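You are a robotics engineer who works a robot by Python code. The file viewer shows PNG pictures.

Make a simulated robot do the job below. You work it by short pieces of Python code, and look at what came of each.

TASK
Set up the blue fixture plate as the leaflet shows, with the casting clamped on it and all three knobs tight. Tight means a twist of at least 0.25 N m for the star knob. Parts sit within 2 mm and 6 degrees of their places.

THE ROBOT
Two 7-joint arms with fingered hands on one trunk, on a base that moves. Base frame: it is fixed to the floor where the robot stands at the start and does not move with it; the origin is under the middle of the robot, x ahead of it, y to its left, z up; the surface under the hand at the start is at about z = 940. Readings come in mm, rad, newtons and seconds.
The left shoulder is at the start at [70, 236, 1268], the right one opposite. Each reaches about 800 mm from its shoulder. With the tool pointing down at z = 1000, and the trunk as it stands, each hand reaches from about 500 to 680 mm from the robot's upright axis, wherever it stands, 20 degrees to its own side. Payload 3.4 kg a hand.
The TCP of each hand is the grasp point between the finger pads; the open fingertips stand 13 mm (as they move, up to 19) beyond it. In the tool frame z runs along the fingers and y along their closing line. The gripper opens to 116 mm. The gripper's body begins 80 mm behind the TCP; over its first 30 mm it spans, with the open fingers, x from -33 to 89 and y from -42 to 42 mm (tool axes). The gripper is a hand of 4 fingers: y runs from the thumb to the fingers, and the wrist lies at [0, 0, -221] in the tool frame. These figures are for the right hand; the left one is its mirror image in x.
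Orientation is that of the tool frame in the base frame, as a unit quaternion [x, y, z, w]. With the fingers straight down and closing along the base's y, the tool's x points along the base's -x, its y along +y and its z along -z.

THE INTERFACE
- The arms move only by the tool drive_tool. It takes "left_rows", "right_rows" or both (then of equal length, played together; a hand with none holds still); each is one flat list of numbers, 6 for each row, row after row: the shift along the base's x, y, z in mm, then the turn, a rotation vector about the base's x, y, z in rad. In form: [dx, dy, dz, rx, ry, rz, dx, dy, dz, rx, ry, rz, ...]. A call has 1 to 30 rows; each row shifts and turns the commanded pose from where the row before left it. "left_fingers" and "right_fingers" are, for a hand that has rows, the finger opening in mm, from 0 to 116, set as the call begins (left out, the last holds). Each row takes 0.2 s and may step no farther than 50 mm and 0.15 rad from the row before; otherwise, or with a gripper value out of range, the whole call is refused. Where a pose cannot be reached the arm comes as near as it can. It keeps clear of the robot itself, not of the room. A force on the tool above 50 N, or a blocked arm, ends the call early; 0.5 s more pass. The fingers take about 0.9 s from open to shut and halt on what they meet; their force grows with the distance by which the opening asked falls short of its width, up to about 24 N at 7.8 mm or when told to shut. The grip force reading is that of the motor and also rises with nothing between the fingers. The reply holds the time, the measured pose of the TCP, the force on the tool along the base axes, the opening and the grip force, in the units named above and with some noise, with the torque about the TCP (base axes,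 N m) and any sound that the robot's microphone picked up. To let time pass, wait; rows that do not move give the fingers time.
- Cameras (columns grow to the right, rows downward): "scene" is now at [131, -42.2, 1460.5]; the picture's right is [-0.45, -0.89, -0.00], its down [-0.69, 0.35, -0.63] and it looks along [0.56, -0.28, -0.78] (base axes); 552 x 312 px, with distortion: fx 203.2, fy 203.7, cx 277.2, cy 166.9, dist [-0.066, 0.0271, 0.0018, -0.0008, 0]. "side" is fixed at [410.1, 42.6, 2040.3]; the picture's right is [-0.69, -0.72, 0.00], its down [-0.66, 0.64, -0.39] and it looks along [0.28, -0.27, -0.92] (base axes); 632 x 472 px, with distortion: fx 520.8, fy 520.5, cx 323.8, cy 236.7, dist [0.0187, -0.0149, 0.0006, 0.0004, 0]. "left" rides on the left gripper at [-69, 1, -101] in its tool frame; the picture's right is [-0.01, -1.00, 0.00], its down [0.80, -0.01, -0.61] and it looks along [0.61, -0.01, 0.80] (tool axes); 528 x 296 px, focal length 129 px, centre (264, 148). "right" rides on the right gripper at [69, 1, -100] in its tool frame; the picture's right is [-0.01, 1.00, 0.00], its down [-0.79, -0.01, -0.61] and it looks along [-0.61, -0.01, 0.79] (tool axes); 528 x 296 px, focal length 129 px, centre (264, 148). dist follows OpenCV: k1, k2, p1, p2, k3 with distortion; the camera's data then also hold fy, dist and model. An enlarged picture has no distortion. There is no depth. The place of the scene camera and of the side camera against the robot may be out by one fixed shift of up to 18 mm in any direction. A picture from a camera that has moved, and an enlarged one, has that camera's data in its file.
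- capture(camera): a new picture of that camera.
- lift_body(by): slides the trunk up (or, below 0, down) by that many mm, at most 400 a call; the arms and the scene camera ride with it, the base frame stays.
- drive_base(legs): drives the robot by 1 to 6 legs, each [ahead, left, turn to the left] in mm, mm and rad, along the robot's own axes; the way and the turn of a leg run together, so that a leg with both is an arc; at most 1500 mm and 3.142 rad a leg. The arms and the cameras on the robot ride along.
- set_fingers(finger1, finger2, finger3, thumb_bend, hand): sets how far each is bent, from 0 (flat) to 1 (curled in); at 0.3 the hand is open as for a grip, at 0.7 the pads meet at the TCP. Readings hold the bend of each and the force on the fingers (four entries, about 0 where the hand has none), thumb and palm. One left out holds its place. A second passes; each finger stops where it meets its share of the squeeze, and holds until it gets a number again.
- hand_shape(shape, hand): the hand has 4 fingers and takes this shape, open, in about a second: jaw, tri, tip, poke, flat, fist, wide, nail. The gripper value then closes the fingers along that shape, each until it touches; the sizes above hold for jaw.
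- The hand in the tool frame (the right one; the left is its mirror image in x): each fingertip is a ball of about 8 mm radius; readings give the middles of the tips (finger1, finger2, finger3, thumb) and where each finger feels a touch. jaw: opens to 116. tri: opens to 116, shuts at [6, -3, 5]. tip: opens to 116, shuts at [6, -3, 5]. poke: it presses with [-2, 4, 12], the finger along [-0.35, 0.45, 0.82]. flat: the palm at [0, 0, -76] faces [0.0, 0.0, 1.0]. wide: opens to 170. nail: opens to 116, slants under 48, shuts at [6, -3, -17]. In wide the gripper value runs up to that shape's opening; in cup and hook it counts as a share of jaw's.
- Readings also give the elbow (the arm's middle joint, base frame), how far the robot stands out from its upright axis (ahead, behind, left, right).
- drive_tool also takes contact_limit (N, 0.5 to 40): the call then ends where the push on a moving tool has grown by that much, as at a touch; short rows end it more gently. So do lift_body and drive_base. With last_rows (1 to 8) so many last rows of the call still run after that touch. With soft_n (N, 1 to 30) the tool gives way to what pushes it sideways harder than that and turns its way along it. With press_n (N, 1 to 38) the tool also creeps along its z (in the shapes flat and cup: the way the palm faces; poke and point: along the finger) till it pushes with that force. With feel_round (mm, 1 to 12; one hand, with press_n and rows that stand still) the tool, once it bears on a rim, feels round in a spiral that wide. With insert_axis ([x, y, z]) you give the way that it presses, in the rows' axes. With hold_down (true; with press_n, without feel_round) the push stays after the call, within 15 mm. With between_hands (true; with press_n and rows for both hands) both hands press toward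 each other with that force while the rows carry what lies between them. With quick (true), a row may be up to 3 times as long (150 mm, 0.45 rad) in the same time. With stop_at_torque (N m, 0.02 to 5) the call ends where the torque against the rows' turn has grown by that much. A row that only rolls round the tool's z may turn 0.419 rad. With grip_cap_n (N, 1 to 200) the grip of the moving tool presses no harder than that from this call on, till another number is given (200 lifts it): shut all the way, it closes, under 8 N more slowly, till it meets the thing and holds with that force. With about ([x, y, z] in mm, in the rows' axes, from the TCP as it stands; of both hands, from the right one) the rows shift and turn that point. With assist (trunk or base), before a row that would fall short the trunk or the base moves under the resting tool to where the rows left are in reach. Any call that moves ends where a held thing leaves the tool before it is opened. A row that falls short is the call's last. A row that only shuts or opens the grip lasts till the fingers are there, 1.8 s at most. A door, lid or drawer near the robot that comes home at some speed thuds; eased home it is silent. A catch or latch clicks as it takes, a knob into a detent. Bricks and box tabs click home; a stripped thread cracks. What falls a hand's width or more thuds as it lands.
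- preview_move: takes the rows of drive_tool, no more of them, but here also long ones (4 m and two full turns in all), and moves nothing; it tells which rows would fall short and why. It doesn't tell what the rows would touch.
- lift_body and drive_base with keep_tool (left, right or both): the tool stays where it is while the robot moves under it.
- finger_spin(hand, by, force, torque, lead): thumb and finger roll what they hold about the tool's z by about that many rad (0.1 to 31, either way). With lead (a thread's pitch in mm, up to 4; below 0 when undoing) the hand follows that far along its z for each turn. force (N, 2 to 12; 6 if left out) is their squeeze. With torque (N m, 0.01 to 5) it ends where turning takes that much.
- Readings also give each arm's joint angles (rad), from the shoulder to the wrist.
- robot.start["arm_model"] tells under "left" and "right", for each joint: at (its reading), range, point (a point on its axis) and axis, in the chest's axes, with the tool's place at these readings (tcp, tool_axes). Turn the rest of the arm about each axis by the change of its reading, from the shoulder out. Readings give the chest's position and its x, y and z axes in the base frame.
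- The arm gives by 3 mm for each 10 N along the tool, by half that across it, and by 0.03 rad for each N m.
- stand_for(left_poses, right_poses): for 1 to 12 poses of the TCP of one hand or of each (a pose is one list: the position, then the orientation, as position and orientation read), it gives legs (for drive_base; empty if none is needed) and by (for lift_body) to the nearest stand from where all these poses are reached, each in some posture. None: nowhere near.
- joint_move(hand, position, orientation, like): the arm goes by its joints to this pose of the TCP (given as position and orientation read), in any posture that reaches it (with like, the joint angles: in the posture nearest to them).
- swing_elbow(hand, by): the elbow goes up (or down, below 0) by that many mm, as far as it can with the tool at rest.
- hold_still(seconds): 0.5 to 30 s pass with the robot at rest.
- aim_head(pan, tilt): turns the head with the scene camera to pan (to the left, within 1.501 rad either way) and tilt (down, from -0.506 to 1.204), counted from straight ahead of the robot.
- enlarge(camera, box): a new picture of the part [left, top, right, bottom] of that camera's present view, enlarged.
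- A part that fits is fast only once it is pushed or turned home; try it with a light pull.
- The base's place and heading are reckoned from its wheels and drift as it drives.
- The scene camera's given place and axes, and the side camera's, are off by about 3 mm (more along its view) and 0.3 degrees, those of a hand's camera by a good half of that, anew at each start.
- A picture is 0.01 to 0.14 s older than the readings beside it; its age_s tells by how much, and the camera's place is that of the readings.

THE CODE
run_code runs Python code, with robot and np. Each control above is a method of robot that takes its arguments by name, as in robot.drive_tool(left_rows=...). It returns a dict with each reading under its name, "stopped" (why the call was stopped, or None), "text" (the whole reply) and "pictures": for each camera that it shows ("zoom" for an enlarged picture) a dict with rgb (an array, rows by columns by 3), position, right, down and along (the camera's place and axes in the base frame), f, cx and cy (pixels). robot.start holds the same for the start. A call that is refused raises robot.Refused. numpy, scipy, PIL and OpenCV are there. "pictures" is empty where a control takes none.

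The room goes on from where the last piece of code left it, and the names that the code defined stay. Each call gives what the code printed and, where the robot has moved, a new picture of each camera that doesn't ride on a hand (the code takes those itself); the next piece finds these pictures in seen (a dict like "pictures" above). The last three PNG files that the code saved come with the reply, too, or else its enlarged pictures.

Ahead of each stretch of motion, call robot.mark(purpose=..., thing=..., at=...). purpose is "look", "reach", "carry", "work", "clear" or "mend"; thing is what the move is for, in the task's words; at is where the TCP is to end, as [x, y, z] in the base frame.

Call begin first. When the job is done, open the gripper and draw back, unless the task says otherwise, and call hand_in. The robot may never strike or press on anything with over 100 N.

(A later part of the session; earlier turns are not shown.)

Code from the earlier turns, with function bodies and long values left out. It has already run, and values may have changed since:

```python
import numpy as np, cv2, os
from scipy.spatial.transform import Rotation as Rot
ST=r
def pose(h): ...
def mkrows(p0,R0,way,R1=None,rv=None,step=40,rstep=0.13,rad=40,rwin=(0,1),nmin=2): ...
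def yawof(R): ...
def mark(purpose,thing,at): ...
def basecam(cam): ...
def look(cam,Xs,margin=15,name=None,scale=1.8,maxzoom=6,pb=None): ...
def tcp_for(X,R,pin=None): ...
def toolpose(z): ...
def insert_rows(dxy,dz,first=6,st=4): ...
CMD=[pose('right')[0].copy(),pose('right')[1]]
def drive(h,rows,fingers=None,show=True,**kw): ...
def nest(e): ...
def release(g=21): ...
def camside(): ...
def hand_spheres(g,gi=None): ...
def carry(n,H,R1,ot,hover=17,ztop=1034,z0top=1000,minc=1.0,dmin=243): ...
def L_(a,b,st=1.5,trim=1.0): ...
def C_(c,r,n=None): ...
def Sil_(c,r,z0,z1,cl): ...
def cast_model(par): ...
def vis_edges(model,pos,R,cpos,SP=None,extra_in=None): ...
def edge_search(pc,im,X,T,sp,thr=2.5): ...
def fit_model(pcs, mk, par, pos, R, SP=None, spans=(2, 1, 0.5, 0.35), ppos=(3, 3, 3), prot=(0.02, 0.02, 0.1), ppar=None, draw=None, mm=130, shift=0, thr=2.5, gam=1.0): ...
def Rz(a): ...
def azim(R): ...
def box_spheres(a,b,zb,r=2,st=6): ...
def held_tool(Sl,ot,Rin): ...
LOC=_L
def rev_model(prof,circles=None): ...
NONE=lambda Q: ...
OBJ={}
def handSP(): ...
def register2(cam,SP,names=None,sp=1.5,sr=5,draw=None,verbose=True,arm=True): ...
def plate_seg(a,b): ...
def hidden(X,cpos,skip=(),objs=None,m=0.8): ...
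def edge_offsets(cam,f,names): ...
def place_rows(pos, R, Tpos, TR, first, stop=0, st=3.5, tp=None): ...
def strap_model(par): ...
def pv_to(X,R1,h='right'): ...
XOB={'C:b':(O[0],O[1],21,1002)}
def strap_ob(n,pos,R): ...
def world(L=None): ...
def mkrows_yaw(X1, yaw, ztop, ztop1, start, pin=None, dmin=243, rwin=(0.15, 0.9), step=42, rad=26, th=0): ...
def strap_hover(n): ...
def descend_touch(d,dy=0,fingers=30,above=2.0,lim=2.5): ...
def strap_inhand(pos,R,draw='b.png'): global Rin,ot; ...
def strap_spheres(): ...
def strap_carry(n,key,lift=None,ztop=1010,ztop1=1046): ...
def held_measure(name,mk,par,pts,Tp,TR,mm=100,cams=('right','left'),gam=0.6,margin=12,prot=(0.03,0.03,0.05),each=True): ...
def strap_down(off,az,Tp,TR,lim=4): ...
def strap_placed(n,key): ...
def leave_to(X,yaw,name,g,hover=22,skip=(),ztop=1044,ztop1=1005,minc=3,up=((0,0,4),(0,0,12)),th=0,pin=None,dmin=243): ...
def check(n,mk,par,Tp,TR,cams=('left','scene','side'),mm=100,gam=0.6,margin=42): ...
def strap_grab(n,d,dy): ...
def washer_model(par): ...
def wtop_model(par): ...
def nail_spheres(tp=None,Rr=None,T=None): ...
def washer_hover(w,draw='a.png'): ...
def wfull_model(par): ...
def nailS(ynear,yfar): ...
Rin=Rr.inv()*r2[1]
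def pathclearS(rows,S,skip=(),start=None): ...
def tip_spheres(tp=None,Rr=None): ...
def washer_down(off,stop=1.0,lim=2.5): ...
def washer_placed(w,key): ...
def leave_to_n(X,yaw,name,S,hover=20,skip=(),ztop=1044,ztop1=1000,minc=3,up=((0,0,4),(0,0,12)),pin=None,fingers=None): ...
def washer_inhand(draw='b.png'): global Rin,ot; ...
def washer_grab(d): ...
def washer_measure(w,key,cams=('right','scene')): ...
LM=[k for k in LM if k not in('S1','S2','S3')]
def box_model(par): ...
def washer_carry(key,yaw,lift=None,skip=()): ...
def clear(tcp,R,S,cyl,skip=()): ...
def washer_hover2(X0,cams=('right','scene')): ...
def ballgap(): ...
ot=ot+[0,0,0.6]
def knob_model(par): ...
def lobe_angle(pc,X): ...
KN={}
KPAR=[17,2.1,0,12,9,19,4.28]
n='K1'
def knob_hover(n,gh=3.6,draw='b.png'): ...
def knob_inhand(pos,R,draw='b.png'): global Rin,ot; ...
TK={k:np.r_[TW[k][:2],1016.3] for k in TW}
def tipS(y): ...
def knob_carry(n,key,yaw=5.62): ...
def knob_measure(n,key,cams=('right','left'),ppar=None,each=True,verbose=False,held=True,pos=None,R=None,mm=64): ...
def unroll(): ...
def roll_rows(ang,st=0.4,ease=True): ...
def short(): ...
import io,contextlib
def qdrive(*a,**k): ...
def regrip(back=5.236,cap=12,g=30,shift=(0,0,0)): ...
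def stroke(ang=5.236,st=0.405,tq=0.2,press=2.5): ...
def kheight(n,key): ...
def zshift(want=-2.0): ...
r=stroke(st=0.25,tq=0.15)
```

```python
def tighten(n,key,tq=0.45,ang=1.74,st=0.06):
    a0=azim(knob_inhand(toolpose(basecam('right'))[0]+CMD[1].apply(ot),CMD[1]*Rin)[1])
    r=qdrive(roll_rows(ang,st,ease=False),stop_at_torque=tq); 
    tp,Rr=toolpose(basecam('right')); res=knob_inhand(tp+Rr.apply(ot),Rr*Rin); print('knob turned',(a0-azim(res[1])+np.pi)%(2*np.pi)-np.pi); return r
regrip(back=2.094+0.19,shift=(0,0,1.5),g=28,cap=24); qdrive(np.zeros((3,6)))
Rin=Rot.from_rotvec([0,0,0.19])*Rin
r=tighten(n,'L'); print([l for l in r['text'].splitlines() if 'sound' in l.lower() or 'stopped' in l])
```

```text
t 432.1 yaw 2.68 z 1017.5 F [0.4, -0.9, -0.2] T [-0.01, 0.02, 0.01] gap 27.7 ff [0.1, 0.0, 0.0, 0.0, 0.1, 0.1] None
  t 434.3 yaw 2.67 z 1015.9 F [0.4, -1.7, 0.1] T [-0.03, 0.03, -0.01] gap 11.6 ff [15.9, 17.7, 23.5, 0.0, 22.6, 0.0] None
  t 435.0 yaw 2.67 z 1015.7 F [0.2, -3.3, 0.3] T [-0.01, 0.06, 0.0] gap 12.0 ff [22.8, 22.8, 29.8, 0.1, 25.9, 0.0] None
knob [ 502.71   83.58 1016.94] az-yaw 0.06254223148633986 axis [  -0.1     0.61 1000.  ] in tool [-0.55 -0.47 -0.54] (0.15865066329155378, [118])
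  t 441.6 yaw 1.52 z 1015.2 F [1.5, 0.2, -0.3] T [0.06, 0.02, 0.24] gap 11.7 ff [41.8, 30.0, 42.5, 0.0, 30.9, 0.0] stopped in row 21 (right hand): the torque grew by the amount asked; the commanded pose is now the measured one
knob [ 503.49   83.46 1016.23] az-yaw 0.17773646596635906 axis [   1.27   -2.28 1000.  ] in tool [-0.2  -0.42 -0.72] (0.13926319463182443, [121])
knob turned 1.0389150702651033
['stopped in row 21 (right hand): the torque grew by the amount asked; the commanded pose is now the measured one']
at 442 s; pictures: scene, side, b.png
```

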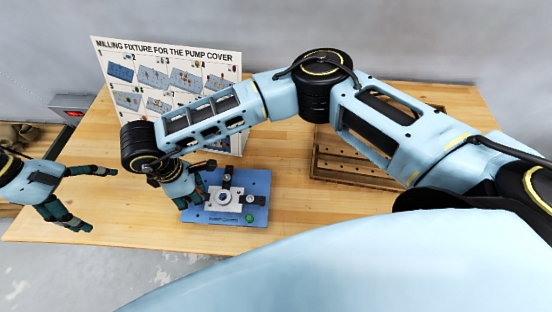

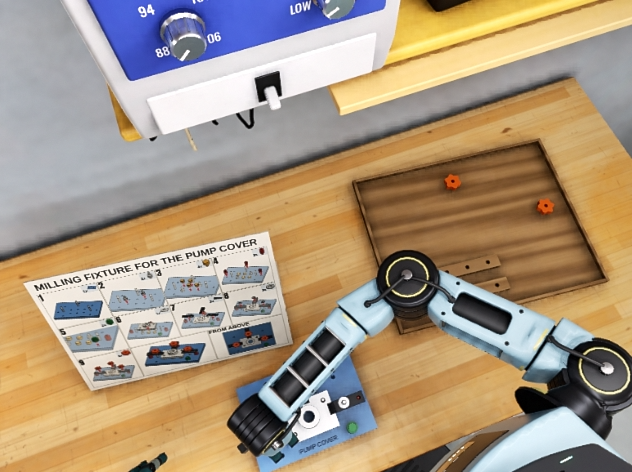

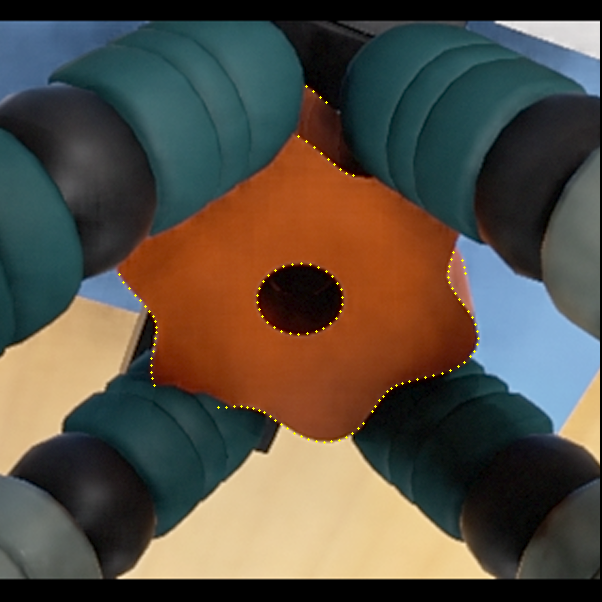

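```python
def knob_placed(n,key,res):
    OBJ[n]=(knob_model(KPAR),TK[key]+[0,0,0.2],res[1]); LOC.pop(n,None); XOB[n+':0']=(TK[key][0],TK[key][1],19.2,1016.6)
def knob_check(n,key,cams=('left','scene','side')):
    pcs=[]
    for cam in cams:
        f=register2(cam,np.array([[0,0,0,1.]]),LM,verbose=cam=='side'); pcs.append(f(look(cam,[TK[key]-[0,0,10]],margin=32)))
    a0=lobe_angle(pcs[-1],TK[key])
    res=fit_model(pcs,knob_model,KPAR,TK[key],Rz(a0),spans=(2,1,0.6,0.4),ppos=(2,2,2),prot=(0.03,0.03,0.1),draw='a.png',mm=70)
    print(n,'off',res[0]-TK[key],'axis',res[1].apply([0,0,1])[:2]*1000,'az',azim(res[1]),res[3:5]); return res
tp,Rr=pose('right'); knob_placed(n,'L',(None,Rr*Rin))
release(28); nprev=n; n='K2'; CUR=n
X=KN[n][0]+[0,0,-3.6]; yw=azim(KN[n][1])+4*np.pi/3
leave_to_n(X,yw,'star knob',tipS(22),hover=24,skip=(n,nprev),ztop=1052,ztop1=1005,up=((0,0,4),(0,0,14)))
knob_check(nprev,'L')
d,dy,res=knob_hover(n)
```

```text
>> right joints allow a turn about the tool's z of: [1.396, -4.538]
t=443.9 right p=[ 502.2   84.2 1014.8] yaw=1.510 tilt=[ -3.26 -14.05] F=[0.1, 0.2, 0.5] T=[0.0, 0.0, -0.01] gap=27.5 grip=0.2 ff=[0.0, 0.0, 0.0, 0.0, 0.0, 0.1] stop=None
   meas-cmd [ 0.3  0.2 -0.4] [-4.3  -1.35 -8.47]
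None
arc rows 25 bow 0 wrist d 351.0 525.0
clear (np.float64(25.8), 'SL', 0) True 28
  >> right joints allow a turn about the tool's z of: [5.236, -0.698]
t=450.6 right p=[ 622.9 -592.6  989.5] yaw=-2.593 tilt=[-3.01  3.31] F=[-0.2, -0.4, 0.4] T=[0.01, 0.02, -0.02] gap=27.5 grip=0.1 ff=[0.0, 0.0, 0.0, 0.0, 0.0, 0.0] stop=None
   meas-cmd [-0.44 -2.03 -0.32] [ 3.3   3.02 -5.35]
side reg2 [('BL', 40), ('BR', 40), ('FL', 40), ('PA', 20), ('PB', 21), ('R1', 20), ('R2', 24), ('R3', 25), ('G', 146), ('eF1', 28), ('eF2', 40), ('eF3', 40), ('eR1', 41), ('eR2', 42), ('eB3', 40), ('eB2', 40), ('eL2', 42), ('eL1', 37), ('tSL', 30), ('tSR', 30), ('tSB', 30)] [-1.34  1.8  -0.77 -1.69 -1.27  0.36] med px 0.23
K1 off [-0.12 -0.08  0.34] axis [-5.27 -6.71] az -0.3799677475081751 (0.14463331343227773, [260, 237, 220])
K2 off map [-0.96 -0.66 -1.02] daz -0.0022602978454013267 (0.13318084199960073, [216]) delta [ -1.51   0.66 -23.21] dyaw 0.006822056861585657 tool z [  -3.7     3.11 -999.99]
at 451 s; pictures: scene, side, a.png, b.png
```

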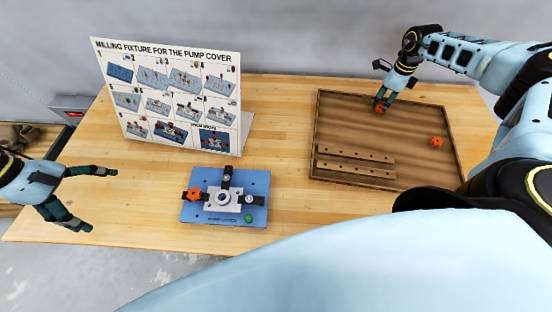

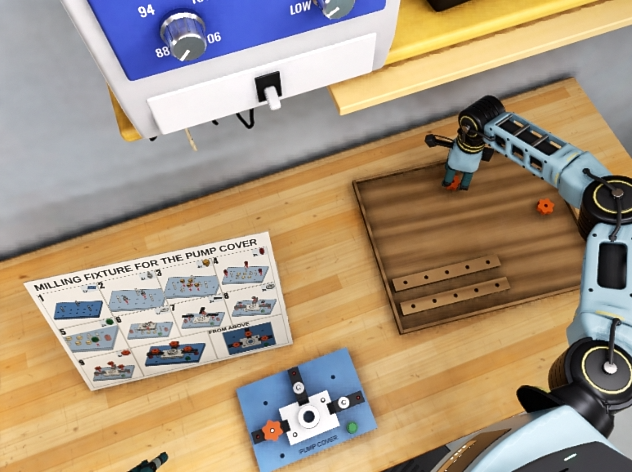

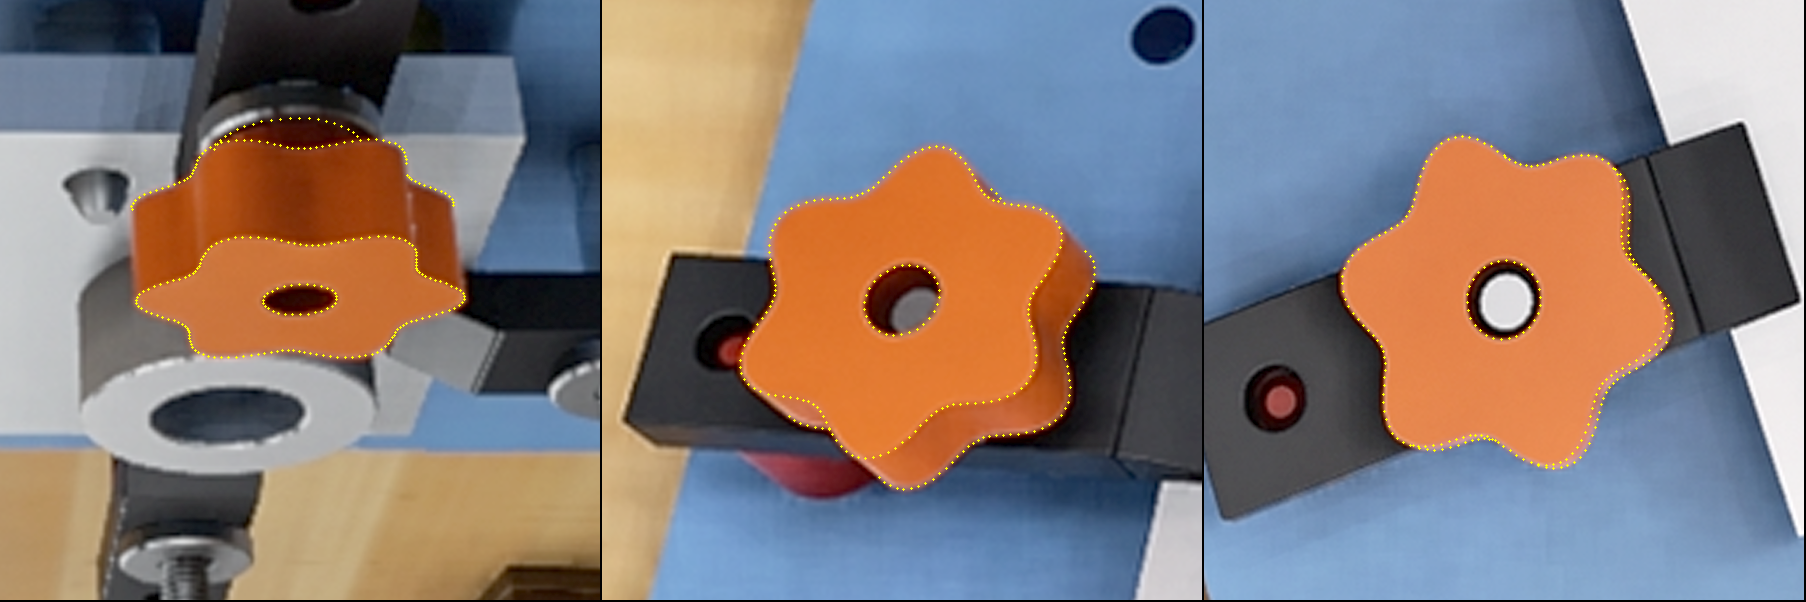

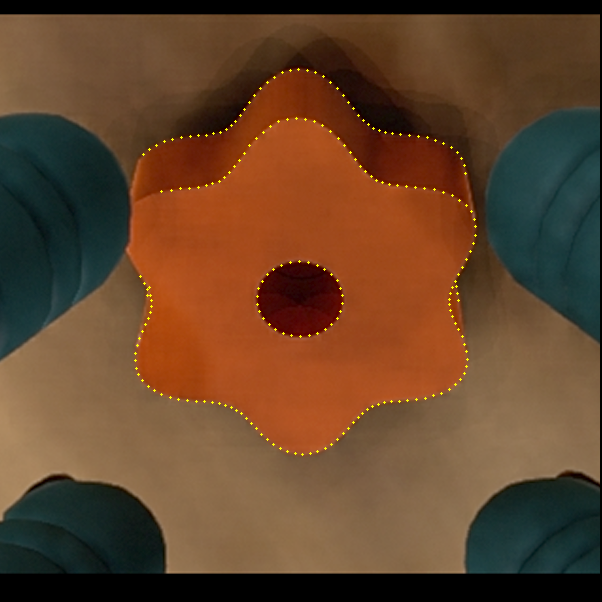

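```python
def knob_grab(n,d,dy,res):
    rows=mkrows(np.zeros(3),Rot.identity(),[d*[1,1,0.45],d],rv=np.array([0,0,dy]),rwin=(0,0.6),step=8,rad=6)
    qdrive(rows); qdrive(np.zeros((1,6)),fingers=0,grip_cap_n=12); qdrive(np.zeros((2,6))); print(ST['right_fingertips'])
    return knob_inhand(res[0],res[1])
res=knob_grab(n,d*[.85,.85,1],dy,res)
assert min(ST['right_finger forces'][i] for i in(0,1,2,4))>4 and np.hypot(*ot[:2])<2
knob_carry(n,'R',yaw=5.62)
res=knob_measure(n,'R',cams=('right','left','scene'))
```

```text
t 452.0 yaw 3.69 z 968.5 F [0.1, -0.4, 1.1] T [0.0, 0.0, 0.0] gap 27.5 ff [0.1, 0.0, 0.0, 0.0, 0.0, 0.0] None
  t 453.2 yaw 3.69 z 968.4 F [-0.7, 0.2, 0.8] T [0.0, 0.01, -0.01] gap 14.0 ff [10.9, 10.7, 10.4, 0.0, 9.5, 0.0] None
  t 453.7 yaw 3.69 z 968.4 F [0.8, -0.3, 0.4] T [0.0, 0.01, -0.04] gap 14.0 ff [10.9, 10.8, 10.3, 0.0, 9.6, 0.0] None
[[18.6, 13.8, 3.9], [-18.8, 15.4, 3.7], [-19.7, -14.2, 4.0], [18.5, -12.0, 3.9]]
knob [ 622.42 -590.57  966.53] az-yaw -0.04300194511190114 axis [  4.49 -19.49 999.8 ] in tool [-0.72  0.61  1.72] (0.1370562689450257, [136])
arc rows 22 bow 0 wrist d 292.0 522.0
clear (np.float64(5.3), 'SR', 23) (np.float64(25.4), 'SR', 19) True 27
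  >> right joints allow a turn about the tool's z of: [5.411, -0.698]
t=460.6 right p=[ 446.7  -49.2 1038.1] yaw=-0.668 tilt=[-0.08 -6.32] F=[-0.5, -0.4, -0.7] T=[-0.02, -0.03, 0.02] gap=14.1 grip=12.0 ff=[12.4, 14.8, 13.3, 0.1, 14.5, 0.1] stop=None
   meas-cmd [ 2.18 -0.24  1.08] [-6.32  0.06 -4.97]
[[14.9, 10.2, 4.1], [-15.3, 11.1, 4.2], [-15.4, -11.2, 4.4], [15.1, -9.4, 3.6]] [[18.4, 12.8, 4.9], [-18.9, 13.9, 3.8], [-19.7, -14.2, 4.0], [17.8, -12.8, 4.1]]
tcp off axis [ 0.49 -0.22 22.11] tool z [ 0.9 -3.5]
off [ 1.47 -0.61 20.12] axis [-3.54 -6.16] az 1.398 (0.1766089595672387, [132]) 
off [ 1.27 -0.45 20.5 ] axis [ 1.39 -8.6 ] az 1.397 (0.20924944779559473, [133, 134, 23])
at 461 s; pictures: scene, side, b.png, a.png
```

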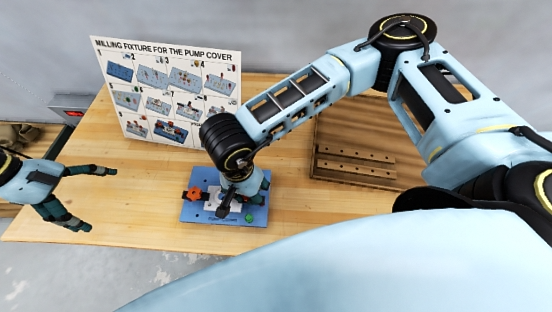

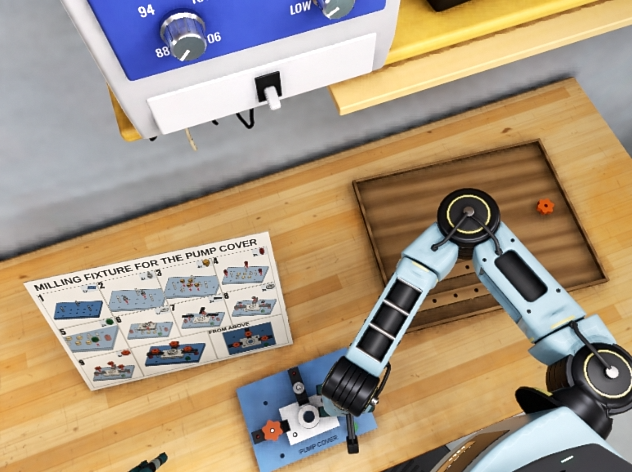

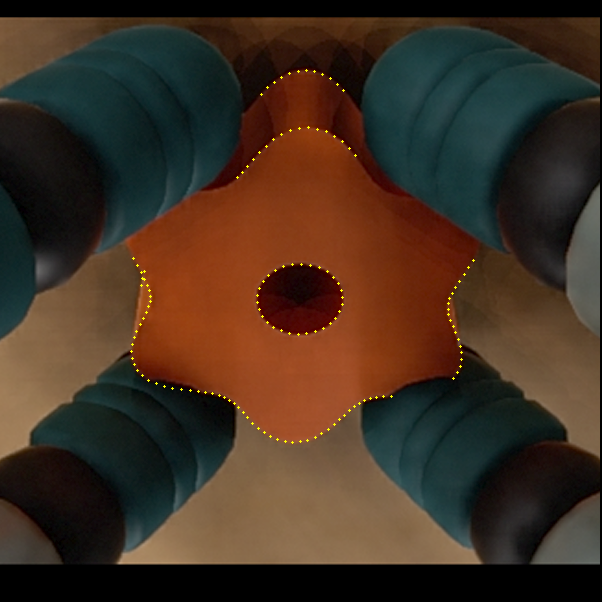

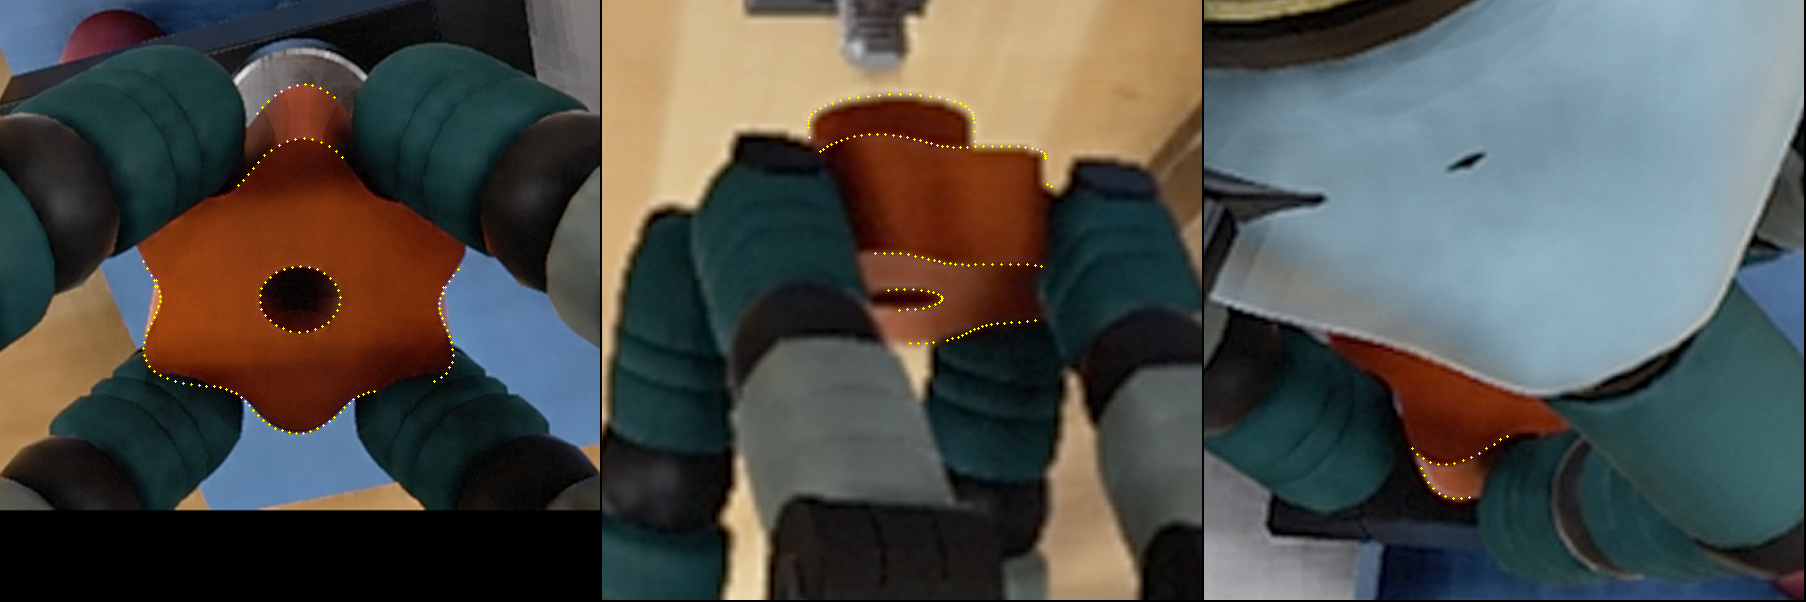

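```python
def knob_down(off):
    dz=off[2]-5.9; rows=insert_rows(-np.array(off[:2]),dz,first=min(4,off[2]-15.5),st=3.0); p0=pose('right')[0]
    r=qdrive(rows,contact_limit=4.5); print('moved',pose('right')[0]-p0,'asked',rows[:,:3].sum(0)); return r
r=knob_down([1.05,-0.35,20.5]); res=knob_measure(n,'R',each=False)
if abs(res[0][2]-TK['R'][2]-5.8)<1.2:
    mark('work','star knob',tcp_for(TK['R'],CMD[1],ot))
    r=stroke(ang=5.236,st=0.3,tq=0.2,press=3); res=kheight(n,'R')
```

```text
t 462.7 yaw 5.62 z 1023.2 F [2.1, -1.6, -0.3] T [0.0, 0.0, 0.01] gap 13.9 ff [12.5, 15.1, 14.3, 0.1, 12.9, 0.1] None
moved [ -1.8   0.6 -14.9] asked [ -1.05   0.35 -14.6 ]
tcp off axis [-0.51  0.35  7.31] tool z [ 0.6 -4.7]
off [0.26 0.15 5.82] axis [ 6.82 -0.68] az 1.401 (0.20804760087386415, [140, 127]) 
  t 467.1 yaw 0.38 z 1021.9 F [2.9, -3.1, 3.0] T [-0.06, -0.01, 0.02] gap 14.7 ff [12.9, 13.4, 16.2, 0.1, 14.2, 0.0] None
knob [ 446.22  -49.31 1021.23] az-yaw -0.002904835771291858 axis [  2.66  -2.69 999.99] in tool [-0.76 -0.21  1.26] (0.18659470750525284, [147])
tcp off axis [-0.46 -0.27  5.79] tool z [3.6 5.9]
off [ 0.24 -0.2   4.64] axis [1.42 1.93] az 2.467 (0.26276002099662366, [145, 114])
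at 467 s; pictures: scene, side, b.png, a.png
```

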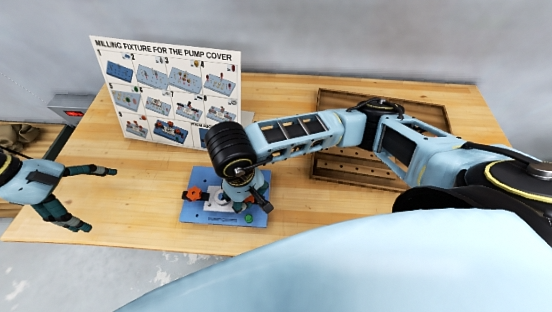

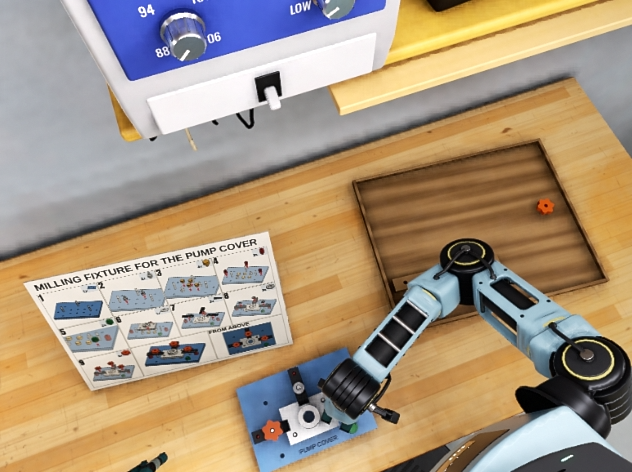

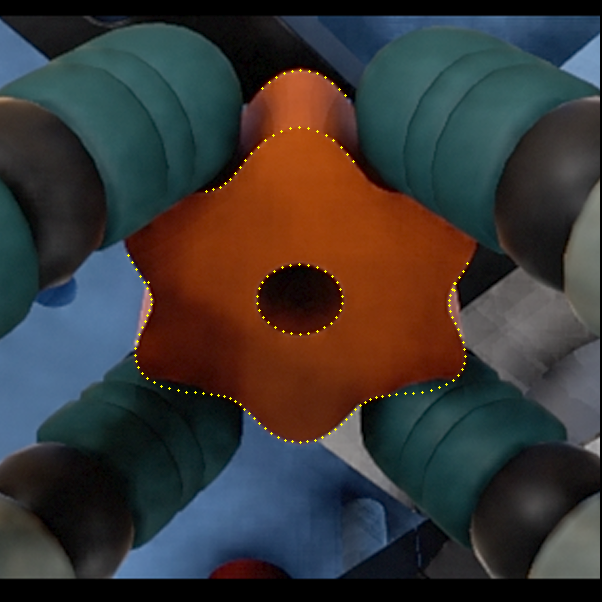

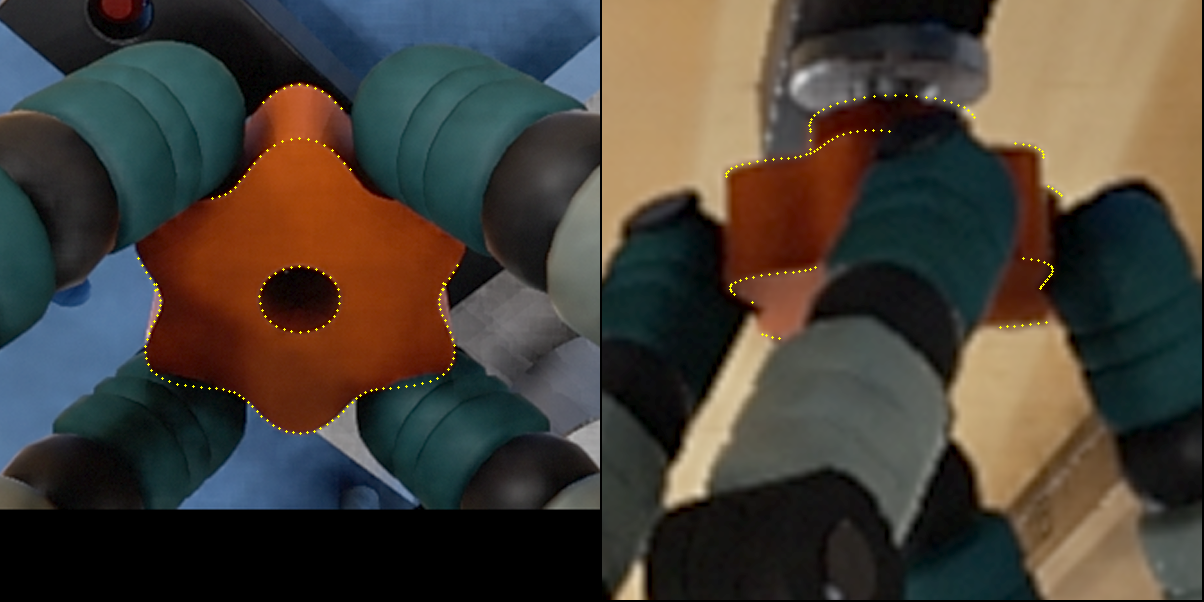

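```python
def centre_shift(want=-1.8):
    o=CMD[1].apply([ot[0],ot[1],0]); return (0.7*o[0],0.7*o[1],want-ot[2]+2.6)
def lag():
    return (azim(CMD[1]*Rin)-yawof(CMD[1])+np.pi/6)%(np.pi/3)-np.pi/6
def run_down(n,key,res,want=-1.8,g=28,maxn=4):
    for i in range(maxn):
        h=res[0][2]-TK[key][2]
        if h<0.9: break
        regrip(shift=centre_shift(want),g=g,cap=12 if h>1.9 else 16); r=stroke(st=0.405 if h>1.9 else 0.33,tq=0.2); res2=kheight(n,key)
        if r['stopped'] or h-(res2[0][2]-TK[key][2])<0.5: return res2
        res=res2
    return res
res=run_down(n,'R',res)
```

```text
t 472.2 yaw 5.62 z 1021.4 F [0.1, -0.5, 0.1] T [-0.01, 0.01, -0.01] gap 27.9 ff [0.1, 0.0, 0.0, 0.1, 0.0, 0.1] None
  t 474.0 yaw 5.61 z 1020.6 F [1.0, 1.4, 0.4] T [0.03, -0.03, -0.03] gap 15.0 ff [8.0, 7.8, 8.0, 0.1, 5.8, 0.0] None
  t 477.4 yaw 0.37 z 1017.9 F [-0.1, -0.6, 3.7] T [-0.01, -0.06, 0.01] gap 16.0 ff [13.0, 10.6, 16.9, 0.0, 10.6, 0.0] None
knob [ 446.03  -48.44 1020.48] az-yaw 0.0565655647353126 axis [  3.87  -6.43 999.97] in tool [-1.69 -0.87 -2.19] (0.1449864297990937, [145])
tcp off axis [-1.53  0.05  1.34] tool z [-1.8  3.6]
off [ 0.29 -0.17  3.63] axis [ 5.21 -2.77] az 2.519 (0.25289954733512376, [149, 104]) 
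  t 481.0 yaw 5.62 z 1018.8 F [0.2, 0.3, 0.6] T [0.01, -0.03, -0.02] gap 28.3 ff [0.1, 0.0, 0.0, 0.1, 0.0, 0.0] None
  t 482.3 yaw 5.62 z 1017.6 F [-0.7, -1.3, 0.8] T [0.0, -0.01, 0.02] gap 15.8 ff [6.9, 7.5, 7.6, 0.0, 6.7, 0.0] None
  t 485.7 yaw 0.37 z 1015.3 F [-1.0, -2.2, 3.4] T [-0.02, -0.1, 0.04] gap 14.4 ff [11.6, 11.4, 16.5, 0.1, 12.5, 0.0] None
knob [ 445.22  -49.55 1019.1 ] az-yaw 0.11186532728761145 axis [  4.04  -2.74 999.99] in tool [-0.84 -0.41 -2.54] (0.13713361864403623, [158])
tcp off axis [-0.57 -0.07  0.12] tool z [-6.2  4.6]
off [ 0.42 -0.12  2.56] axis [ 2.03 -7.5 ] az 2.576 (0.19927567192792078, [159, 99]) 
  t 489.2 yaw 5.62 z 1018.7 F [0.6, 0.1, 1.1] T [0.02, -0.02, -0.03] gap 29.1 ff [0.1, 0.0, 0.0, 0.1, 0.0, 0.1] None
  t 490.4 yaw 5.61 z 1018.7 F [-1.1, 0.5, 0.3] T [0.0, 0.01, -0.04] gap 16.0 ff [6.0, 6.4, 6.3, 0.0, 6.5, 0.0] None
  t 493.9 yaw 0.37 z 1017.6 F [-3.2, -0.8, 0.9] T [0.05, 0.0, 0.02] gap 14.6 ff [13.4, 11.9, 13.2, 0.0, 12.1, 0.1] None
knob [ 445.99  -48.31 1017.65] az-yaw 0.18189326062155498 axis [  4.49  -7.39 999.96] in tool [-0.59 -0.09 -0.19] (0.1299308594410551, [155])
tcp off axis [-0.21 -0.27  1.26] tool z [-5.8  3.8]
off [ 0.31 -0.12  1.51] axis [ 4.04 -5.21] az 2.646 (0.2341413258346972, [156, 120]) 
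  t 497.4 yaw 5.61 z 1017.7 F [0.1, 1.1, 0.2] T [-0.01, -0.03, -0.02] gap 28.0 ff [0.0, 0.0, 0.0, 0.1, 0.0, 0.0] None
  t 498.9 yaw 5.61 z 1016.6 F [0.0, 0.2, -0.9] T [-0.03, -0.04, 0.01] gap 15.8 ff [14.1, 14.1, 14.3, 0.0, 13.9, 0.0] None
  t 502.9 yaw 0.38 z 1015.3 F [-3.8, -3.0, 0.8] T [-0.01, -0.05, 0.17] gap 15.9 ff [21.0, 14.5, 19.5, 0.0, 15.9, 0.1] None
knob [ 445.73  -48.32 1017.18] az-yaw 0.27744794887187874 axis [  4.45  -8.   999.96] in tool [-0.25 -0.55 -1.29] (0.12121025256063803, [137])
tcp off axis [-0.05  0.28 -0.73] tool z [-7.2  0.7]
off [ 0.44 -0.1   0.44] axis [ 3.19 -6.29] az 2.746 (0.21031275665556287, [137, 104])
at 503 s; pictures: scene, side, b.png, a.png
```

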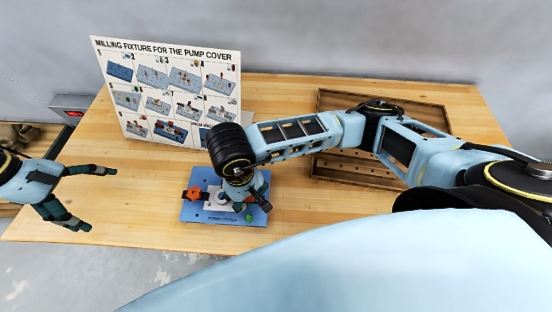

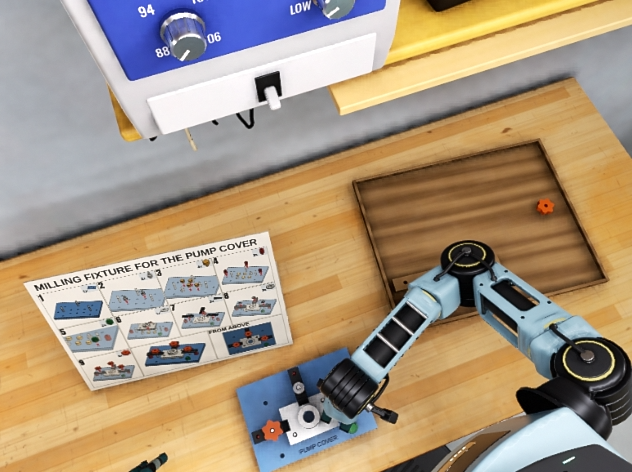

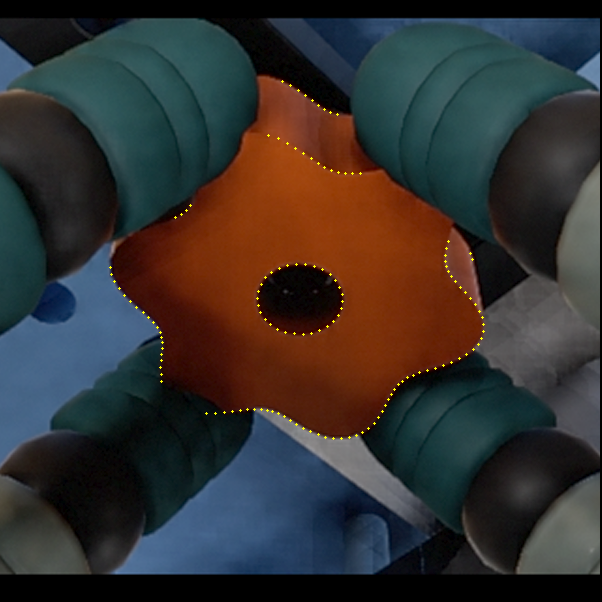

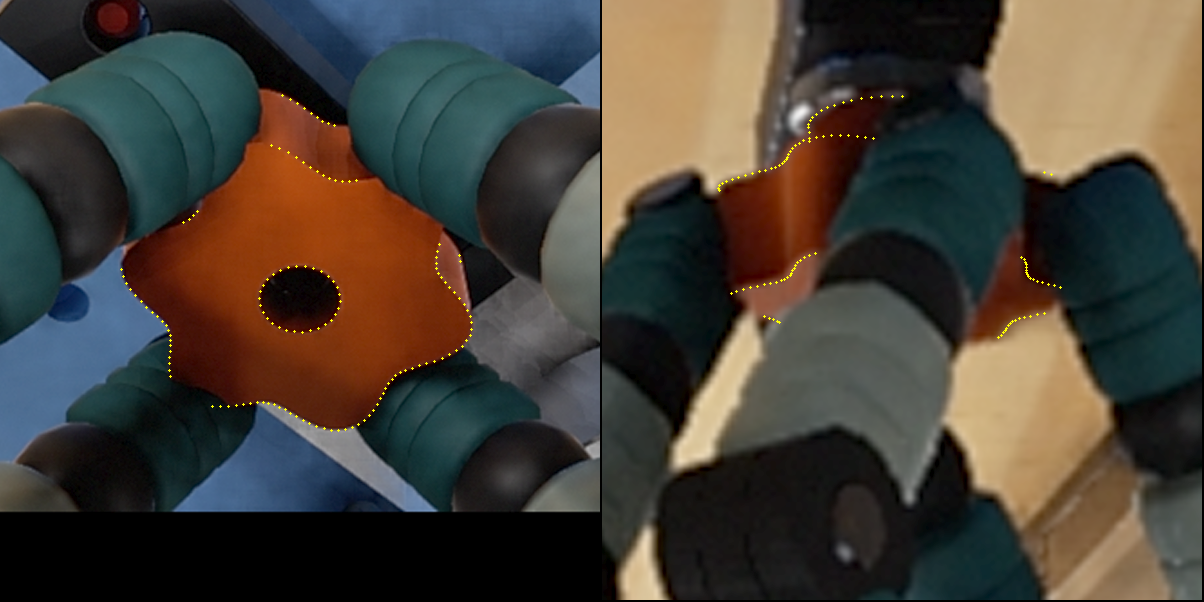

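```python
def final_tighten(n,key,want=-1.5,g=28):
    global Rin
    lg=lag(); cs=centre_shift(want)
    regrip(back=2.094+lg,shift=(cs[0],cs[1],cs[2]-0.6),g=g,cap=24); qdrive(np.zeros((3,6)))
    Rin=Rot.from_rotvec([0,0,lg])*Rin; T0=ST['right_wrist_torque'][2]
    r=tighten(n,key,tq=0.45,ang=0.7,st=0.07)
    if not r['stopped']:
        T1=ST['right_wrist_torque'][2]; r=tighten(n,key,tq=max(0.05,0.47-(T1-T0)),ang=1.2,st=0.05)
    return r
r=final_tighten(n,'R')
```

```text
t 505.1 yaw 2.75 z 1017.4 F [0.5, 0.5, -0.8] T [-0.05, 0.03, 0.01] gap 28.2 ff [0.0, 0.0, 0.0, 0.1, 0.1, 0.0] None
  t 506.4 yaw 2.74 z 1015.9 F [-0.5, -0.6, -0.7] T [0.02, 0.1, -0.04] gap 14.1 ff [15.1, 16.4, 17.6, 0.1, 13.3, 0.0] None
  t 507.1 yaw 2.74 z 1015.8 F [-0.5, -2.2, 1.3] T [0.05, 0.14, 0.01] gap 11.9 ff [21.6, 23.6, 29.2, 0.0, 22.3, 0.0] None
knob [ 445.09  -48.61 1017.01] az-yaw 0.03198326921538264 axis [  3.78   0.38 999.99] in tool [-0.96 -0.38 -1.12] (0.1868020744595884, [122])
  t 510.3 yaw 2.06 z 1015.6 F [-1.7, -5.9, 0.3] T [0.1, 0.09, 0.33] gap 12.2 ff [26.7, 23.7, 35.5, 0.0, 24.5, 0.0] None
knob [ 446.18  -48.43 1017.26] az-yaw 0.0941694002096306 axis [  3.1    6.89 999.97] in tool [-0.81 -0.43 -1.29] (0.2073107086402709, [119])
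knob turned 0.6219544148378349
knob [ 446.18  -48.43 1017.27] az-yaw 0.0946831262719331 axis [  3.27   7.65 999.97] in tool [-0.81 -0.44 -1.29] (0.17014339863872457, [120])
  t 513.6 yaw 1.60 z 1014.1 F [0.1, -3.1, 0.5] T [0.08, 0.01, 0.31] gap 12.3 ff [29.7, 22.3, 40.7, 0.1, 25.4, 0.0] stopped in row 11 (right hand): the torque grew by the amount asked; the commanded pose is now the measured one
knob [ 446.94  -48.52 1017.15] az-yaw 0.11846904573467654 axis [  6.58   0.51 999.98] in tool [-0.92 -0.83 -1.32] (0.19487799998321503, [124])
knob turned 0.43060628033352133
at 514 s; pictures: scene, side, b.png
```

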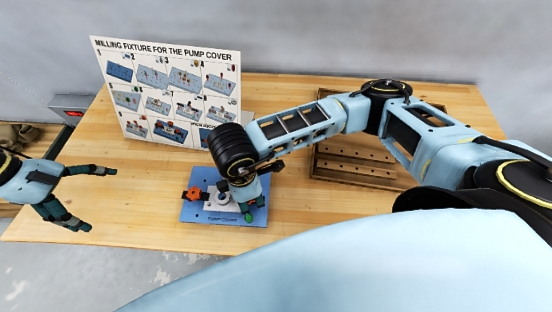

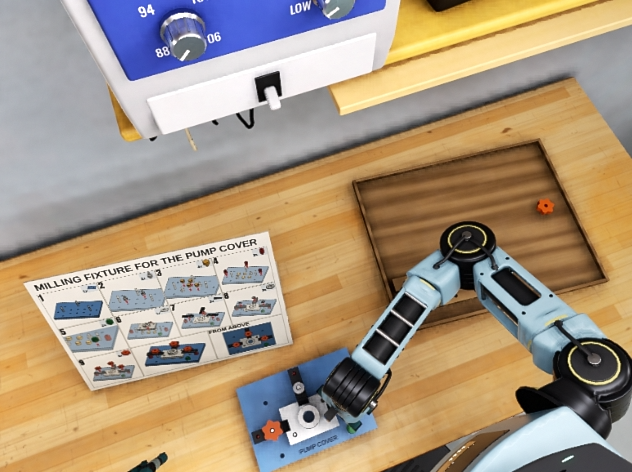

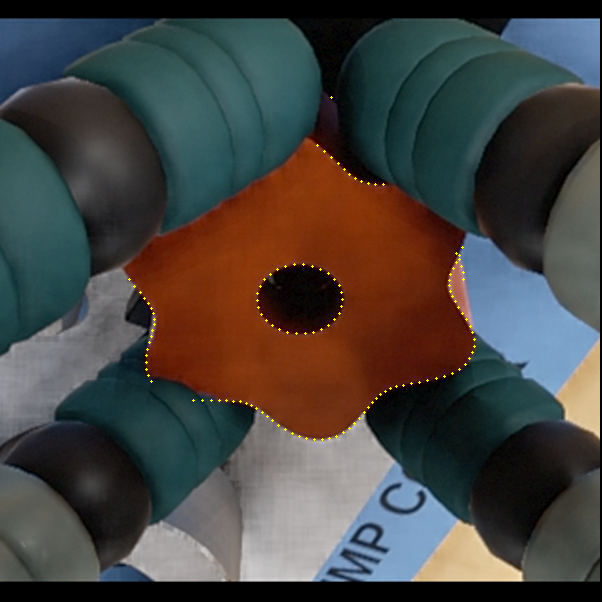

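```python
tp,Rr=pose('right'); knob_placed(n,'R',(None,Rr*Rin))
release(28); nprev=n; n='K3'; CUR=n
X=KN[n][0]+[0,0,-3.6]; yw=azim(KN[n][1])+np.pi
leave_to_n(X,yw,'star knob',tipS(22),hover=24,skip=(n,nprev),ztop=1045,ztop1=1005,up=((0,0,4),(0,0,14)))
knob_check(nprev,'R')
d,dy,res=knob_hover(n,gh=4.6)
```

```text
>> right joints allow a turn about the tool's z of: [1.396, -4.712]
t=514.9 right p=[ 443.9  -49.  1015.6] yaw=1.596 tilt=[2.79 2.86] F=[-1.8, -0.2, -0.5] T=[-0.01, -0.02, -0.02] gap=27.7 grip=0.1 ff=[0.0, 0.0, 0.0, 0.0, 0.1, 0.1] stop=None
   meas-cmd [-0.3  1.1  1.5] [-4.18 -4.28 -8.5 ]
None
arc rows 18 bow 10 wrist d 242.0 485.0
clear (np.float64(24.7), 'SR', 0) True 21
  >> right joints allow a turn about the tool's z of: [4.887, -1.047]
t=520.3 right p=[ 434.1 -696.1  989.1] yaw=3.032 tilt=[-1.78  4.1 ] F=[0.1, -0.2, -0.2] T=[-0.01, 0.03, -0.01] gap=27.6 grip=0.0 ff=[0.0, 0.0, 0.0, 0.1, 0.0, 0.0] stop=None
   meas-cmd [ 1.89  0.58 -0.7 ] [  4.09   1.8  -11.29]
side reg2 [('BL', 40), ('BR', 40), ('FL', 40), ('PA', 21), ('PB', 21), ('R1', 20), ('R2', 24), ('R3', 25), ('G', 146), ('eF1', 28), ('eF2', 40), ('eF3', 40), ('eR1', 41), ('eR2', 42), ('eB3', 40), ('eB2', 40), ('eL2', 42), ('eL1', 37), ('tSL', 30), ('tSR', 30), ('tSB', 30)] [-0.96  1.85 -0.68 -1.75 -0.91  0.44] med px 0.22
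K2 off [0.15 0.14 0.32] axis [1.84 5.47] az -0.3525727077828 (0.13547884576520533, [268, 245, 240])
K3 off map [0.56 0.33 0.21] daz 0.00146879224801591 (0.13441325821850159, [222]) delta [ -2.48  -0.16 -24.02] dyaw 0.014252663402479215 tool z [   0.02    3.17 -999.99]
at 520 s; pictures: scene, side, a.png, b.png
```

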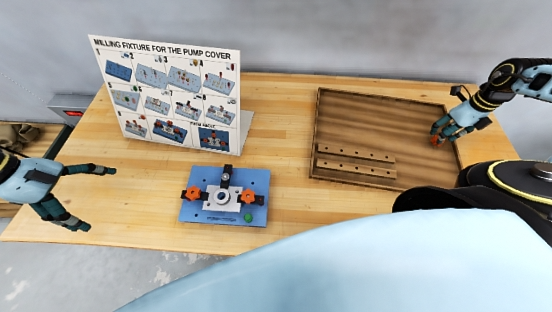

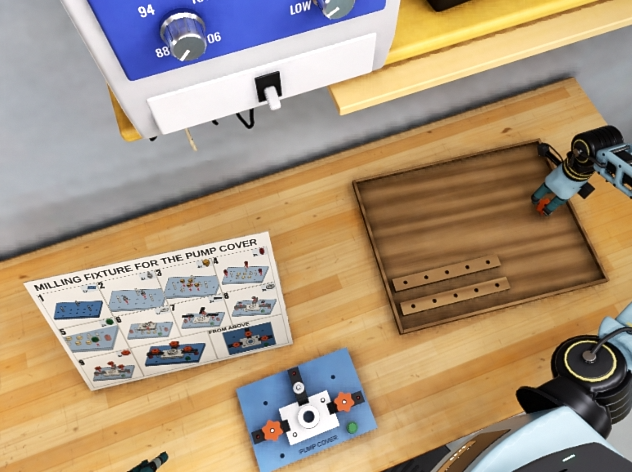

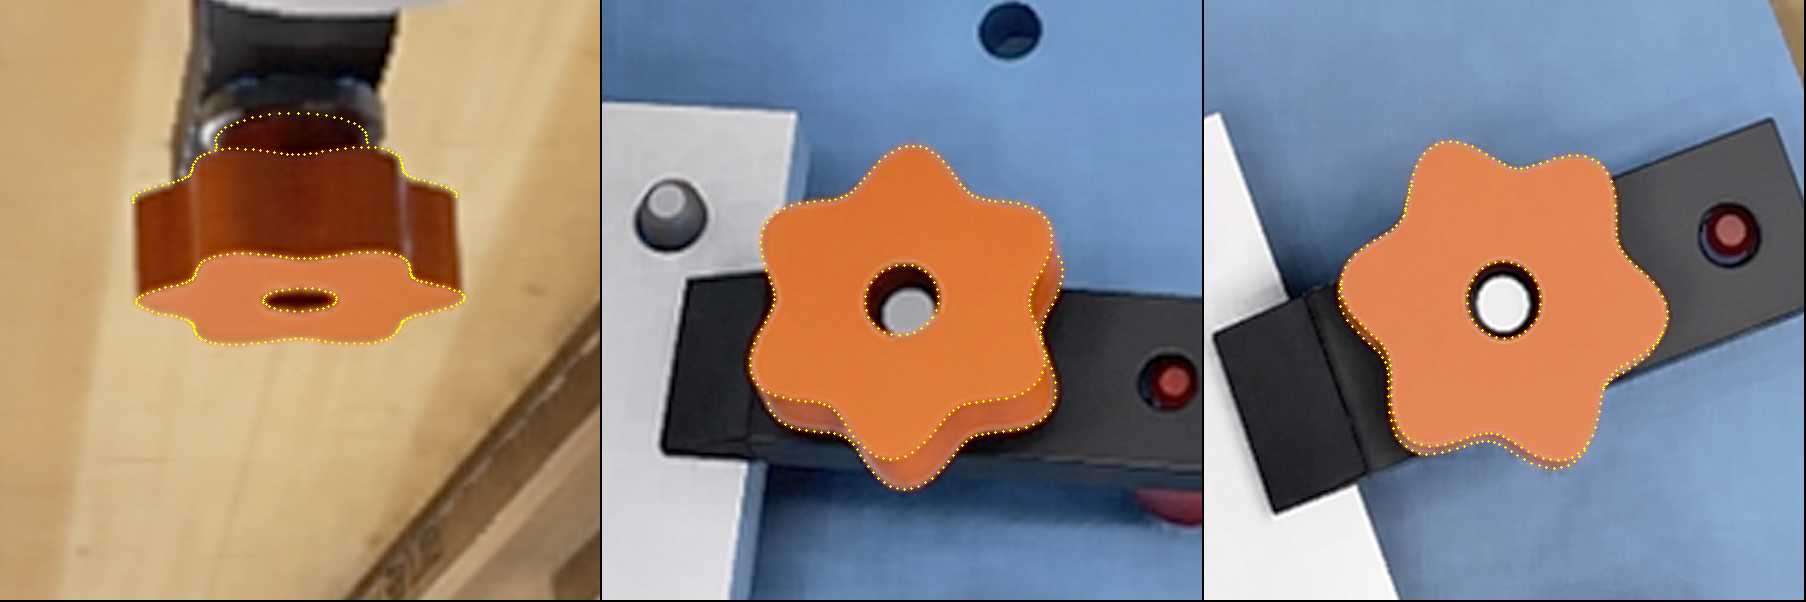

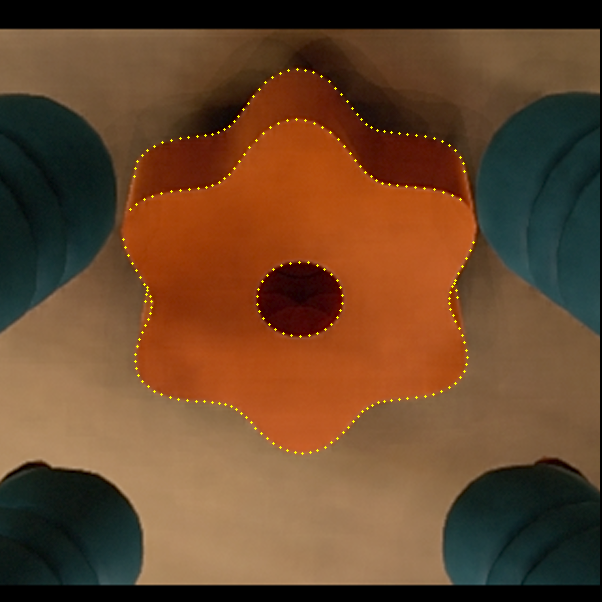

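```python
res=knob_grab(n,d*[.85,.85,1],dy,res)
assert min(ST['right_finger forces'][i] for i in(0,1,2,4))>4 and np.hypot(*ot[:2])<2
knob_carry(n,'B',yaw=5.5)
res=knob_measure(n,'B',cams=('right','left','scene'))
```

```text
t 521.6 yaw 3.05 z 965.2 F [-0.1, 0.5, -0.5] T [0.0, -0.01, 0.01] gap 27.6 ff [0.0, 0.0, 0.1, 0.1, 0.0, 0.0] None
  t 522.9 yaw 3.05 z 965.1 F [-0.3, -0.3, 0.0] T [-0.02, 0.01, -0.01] gap 14.0 ff [8.3, 8.3, 6.8, 0.0, 8.1, 0.1] None
  t 523.4 yaw 3.05 z 965.1 F [-0.1, -1.1, -0.2] T [0.05, 0.01, 0.0] gap 13.5 ff [7.7, 8.7, 7.0, 0.0, 8.7, 0.0] None
[[19.1, 15.0, 3.8], [-18.9, 15.1, 4.2], [-19.6, -13.5, 3.7], [19.2, -13.2, 3.8]]
knob [ 430.52 -696.1   966.2 ] az-yaw -0.05299119686545051 axis [ -3.41   0.26 999.99] in tool [ 0.03  0.66 -0.38] (0.14583950693429656, [167])
arc rows 27 bow 0 wrist d 276.0 483.0
clear (np.float64(5.3), 'SB', 28) (np.float64(25.5), 'SB', 24) True 32
  >> right joints allow a turn about the tool's z of: [5.585, -0.524]
  >> right joints allow a turn about the tool's z of: [5.585, -0.524]
t=531.5 right p=[ 526.    -5.  1033.9] yaw=-0.795 tilt=[-2.62 -1.07] F=[-0.5, -1.2, -0.9] T=[0.01, -0.02, -0.01] gap=12.9 grip=8.2 ff=[9.9, 11.3, 9.1, 0.0, 11.3, 0.0] stop=None
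   meas-cmd [ 0.1   0.92 -1.02] [ -1.09   2.61 -11.63]
[[14.2, 11.3, 4.0], [-14.6, 11.6, 4.9], [-15.1, -9.8, 4.3], [15.0, -9.0, 4.2]] [[19.4, 15.2, 4.2], [-19.4, 14.2, 4.3], [-19.6, -13.5, 3.7], [19.0, -12.8, 4.3]]
tcp off axis [ 0.52  0.17 17.39] tool z [-0.9  0.6]
off [ 1.15  0.3  17.18] axis [ 0.29 -4.4 ] az 2.308 (0.1771029871559335, [167]) 
off [ 0.93  0.5  17.64] axis [ 4.49 -7.25] az 2.307 (0.19704199746820245, [167, 110, 45])
at 532 s; pictures: scene, side, b.png, a.png
```

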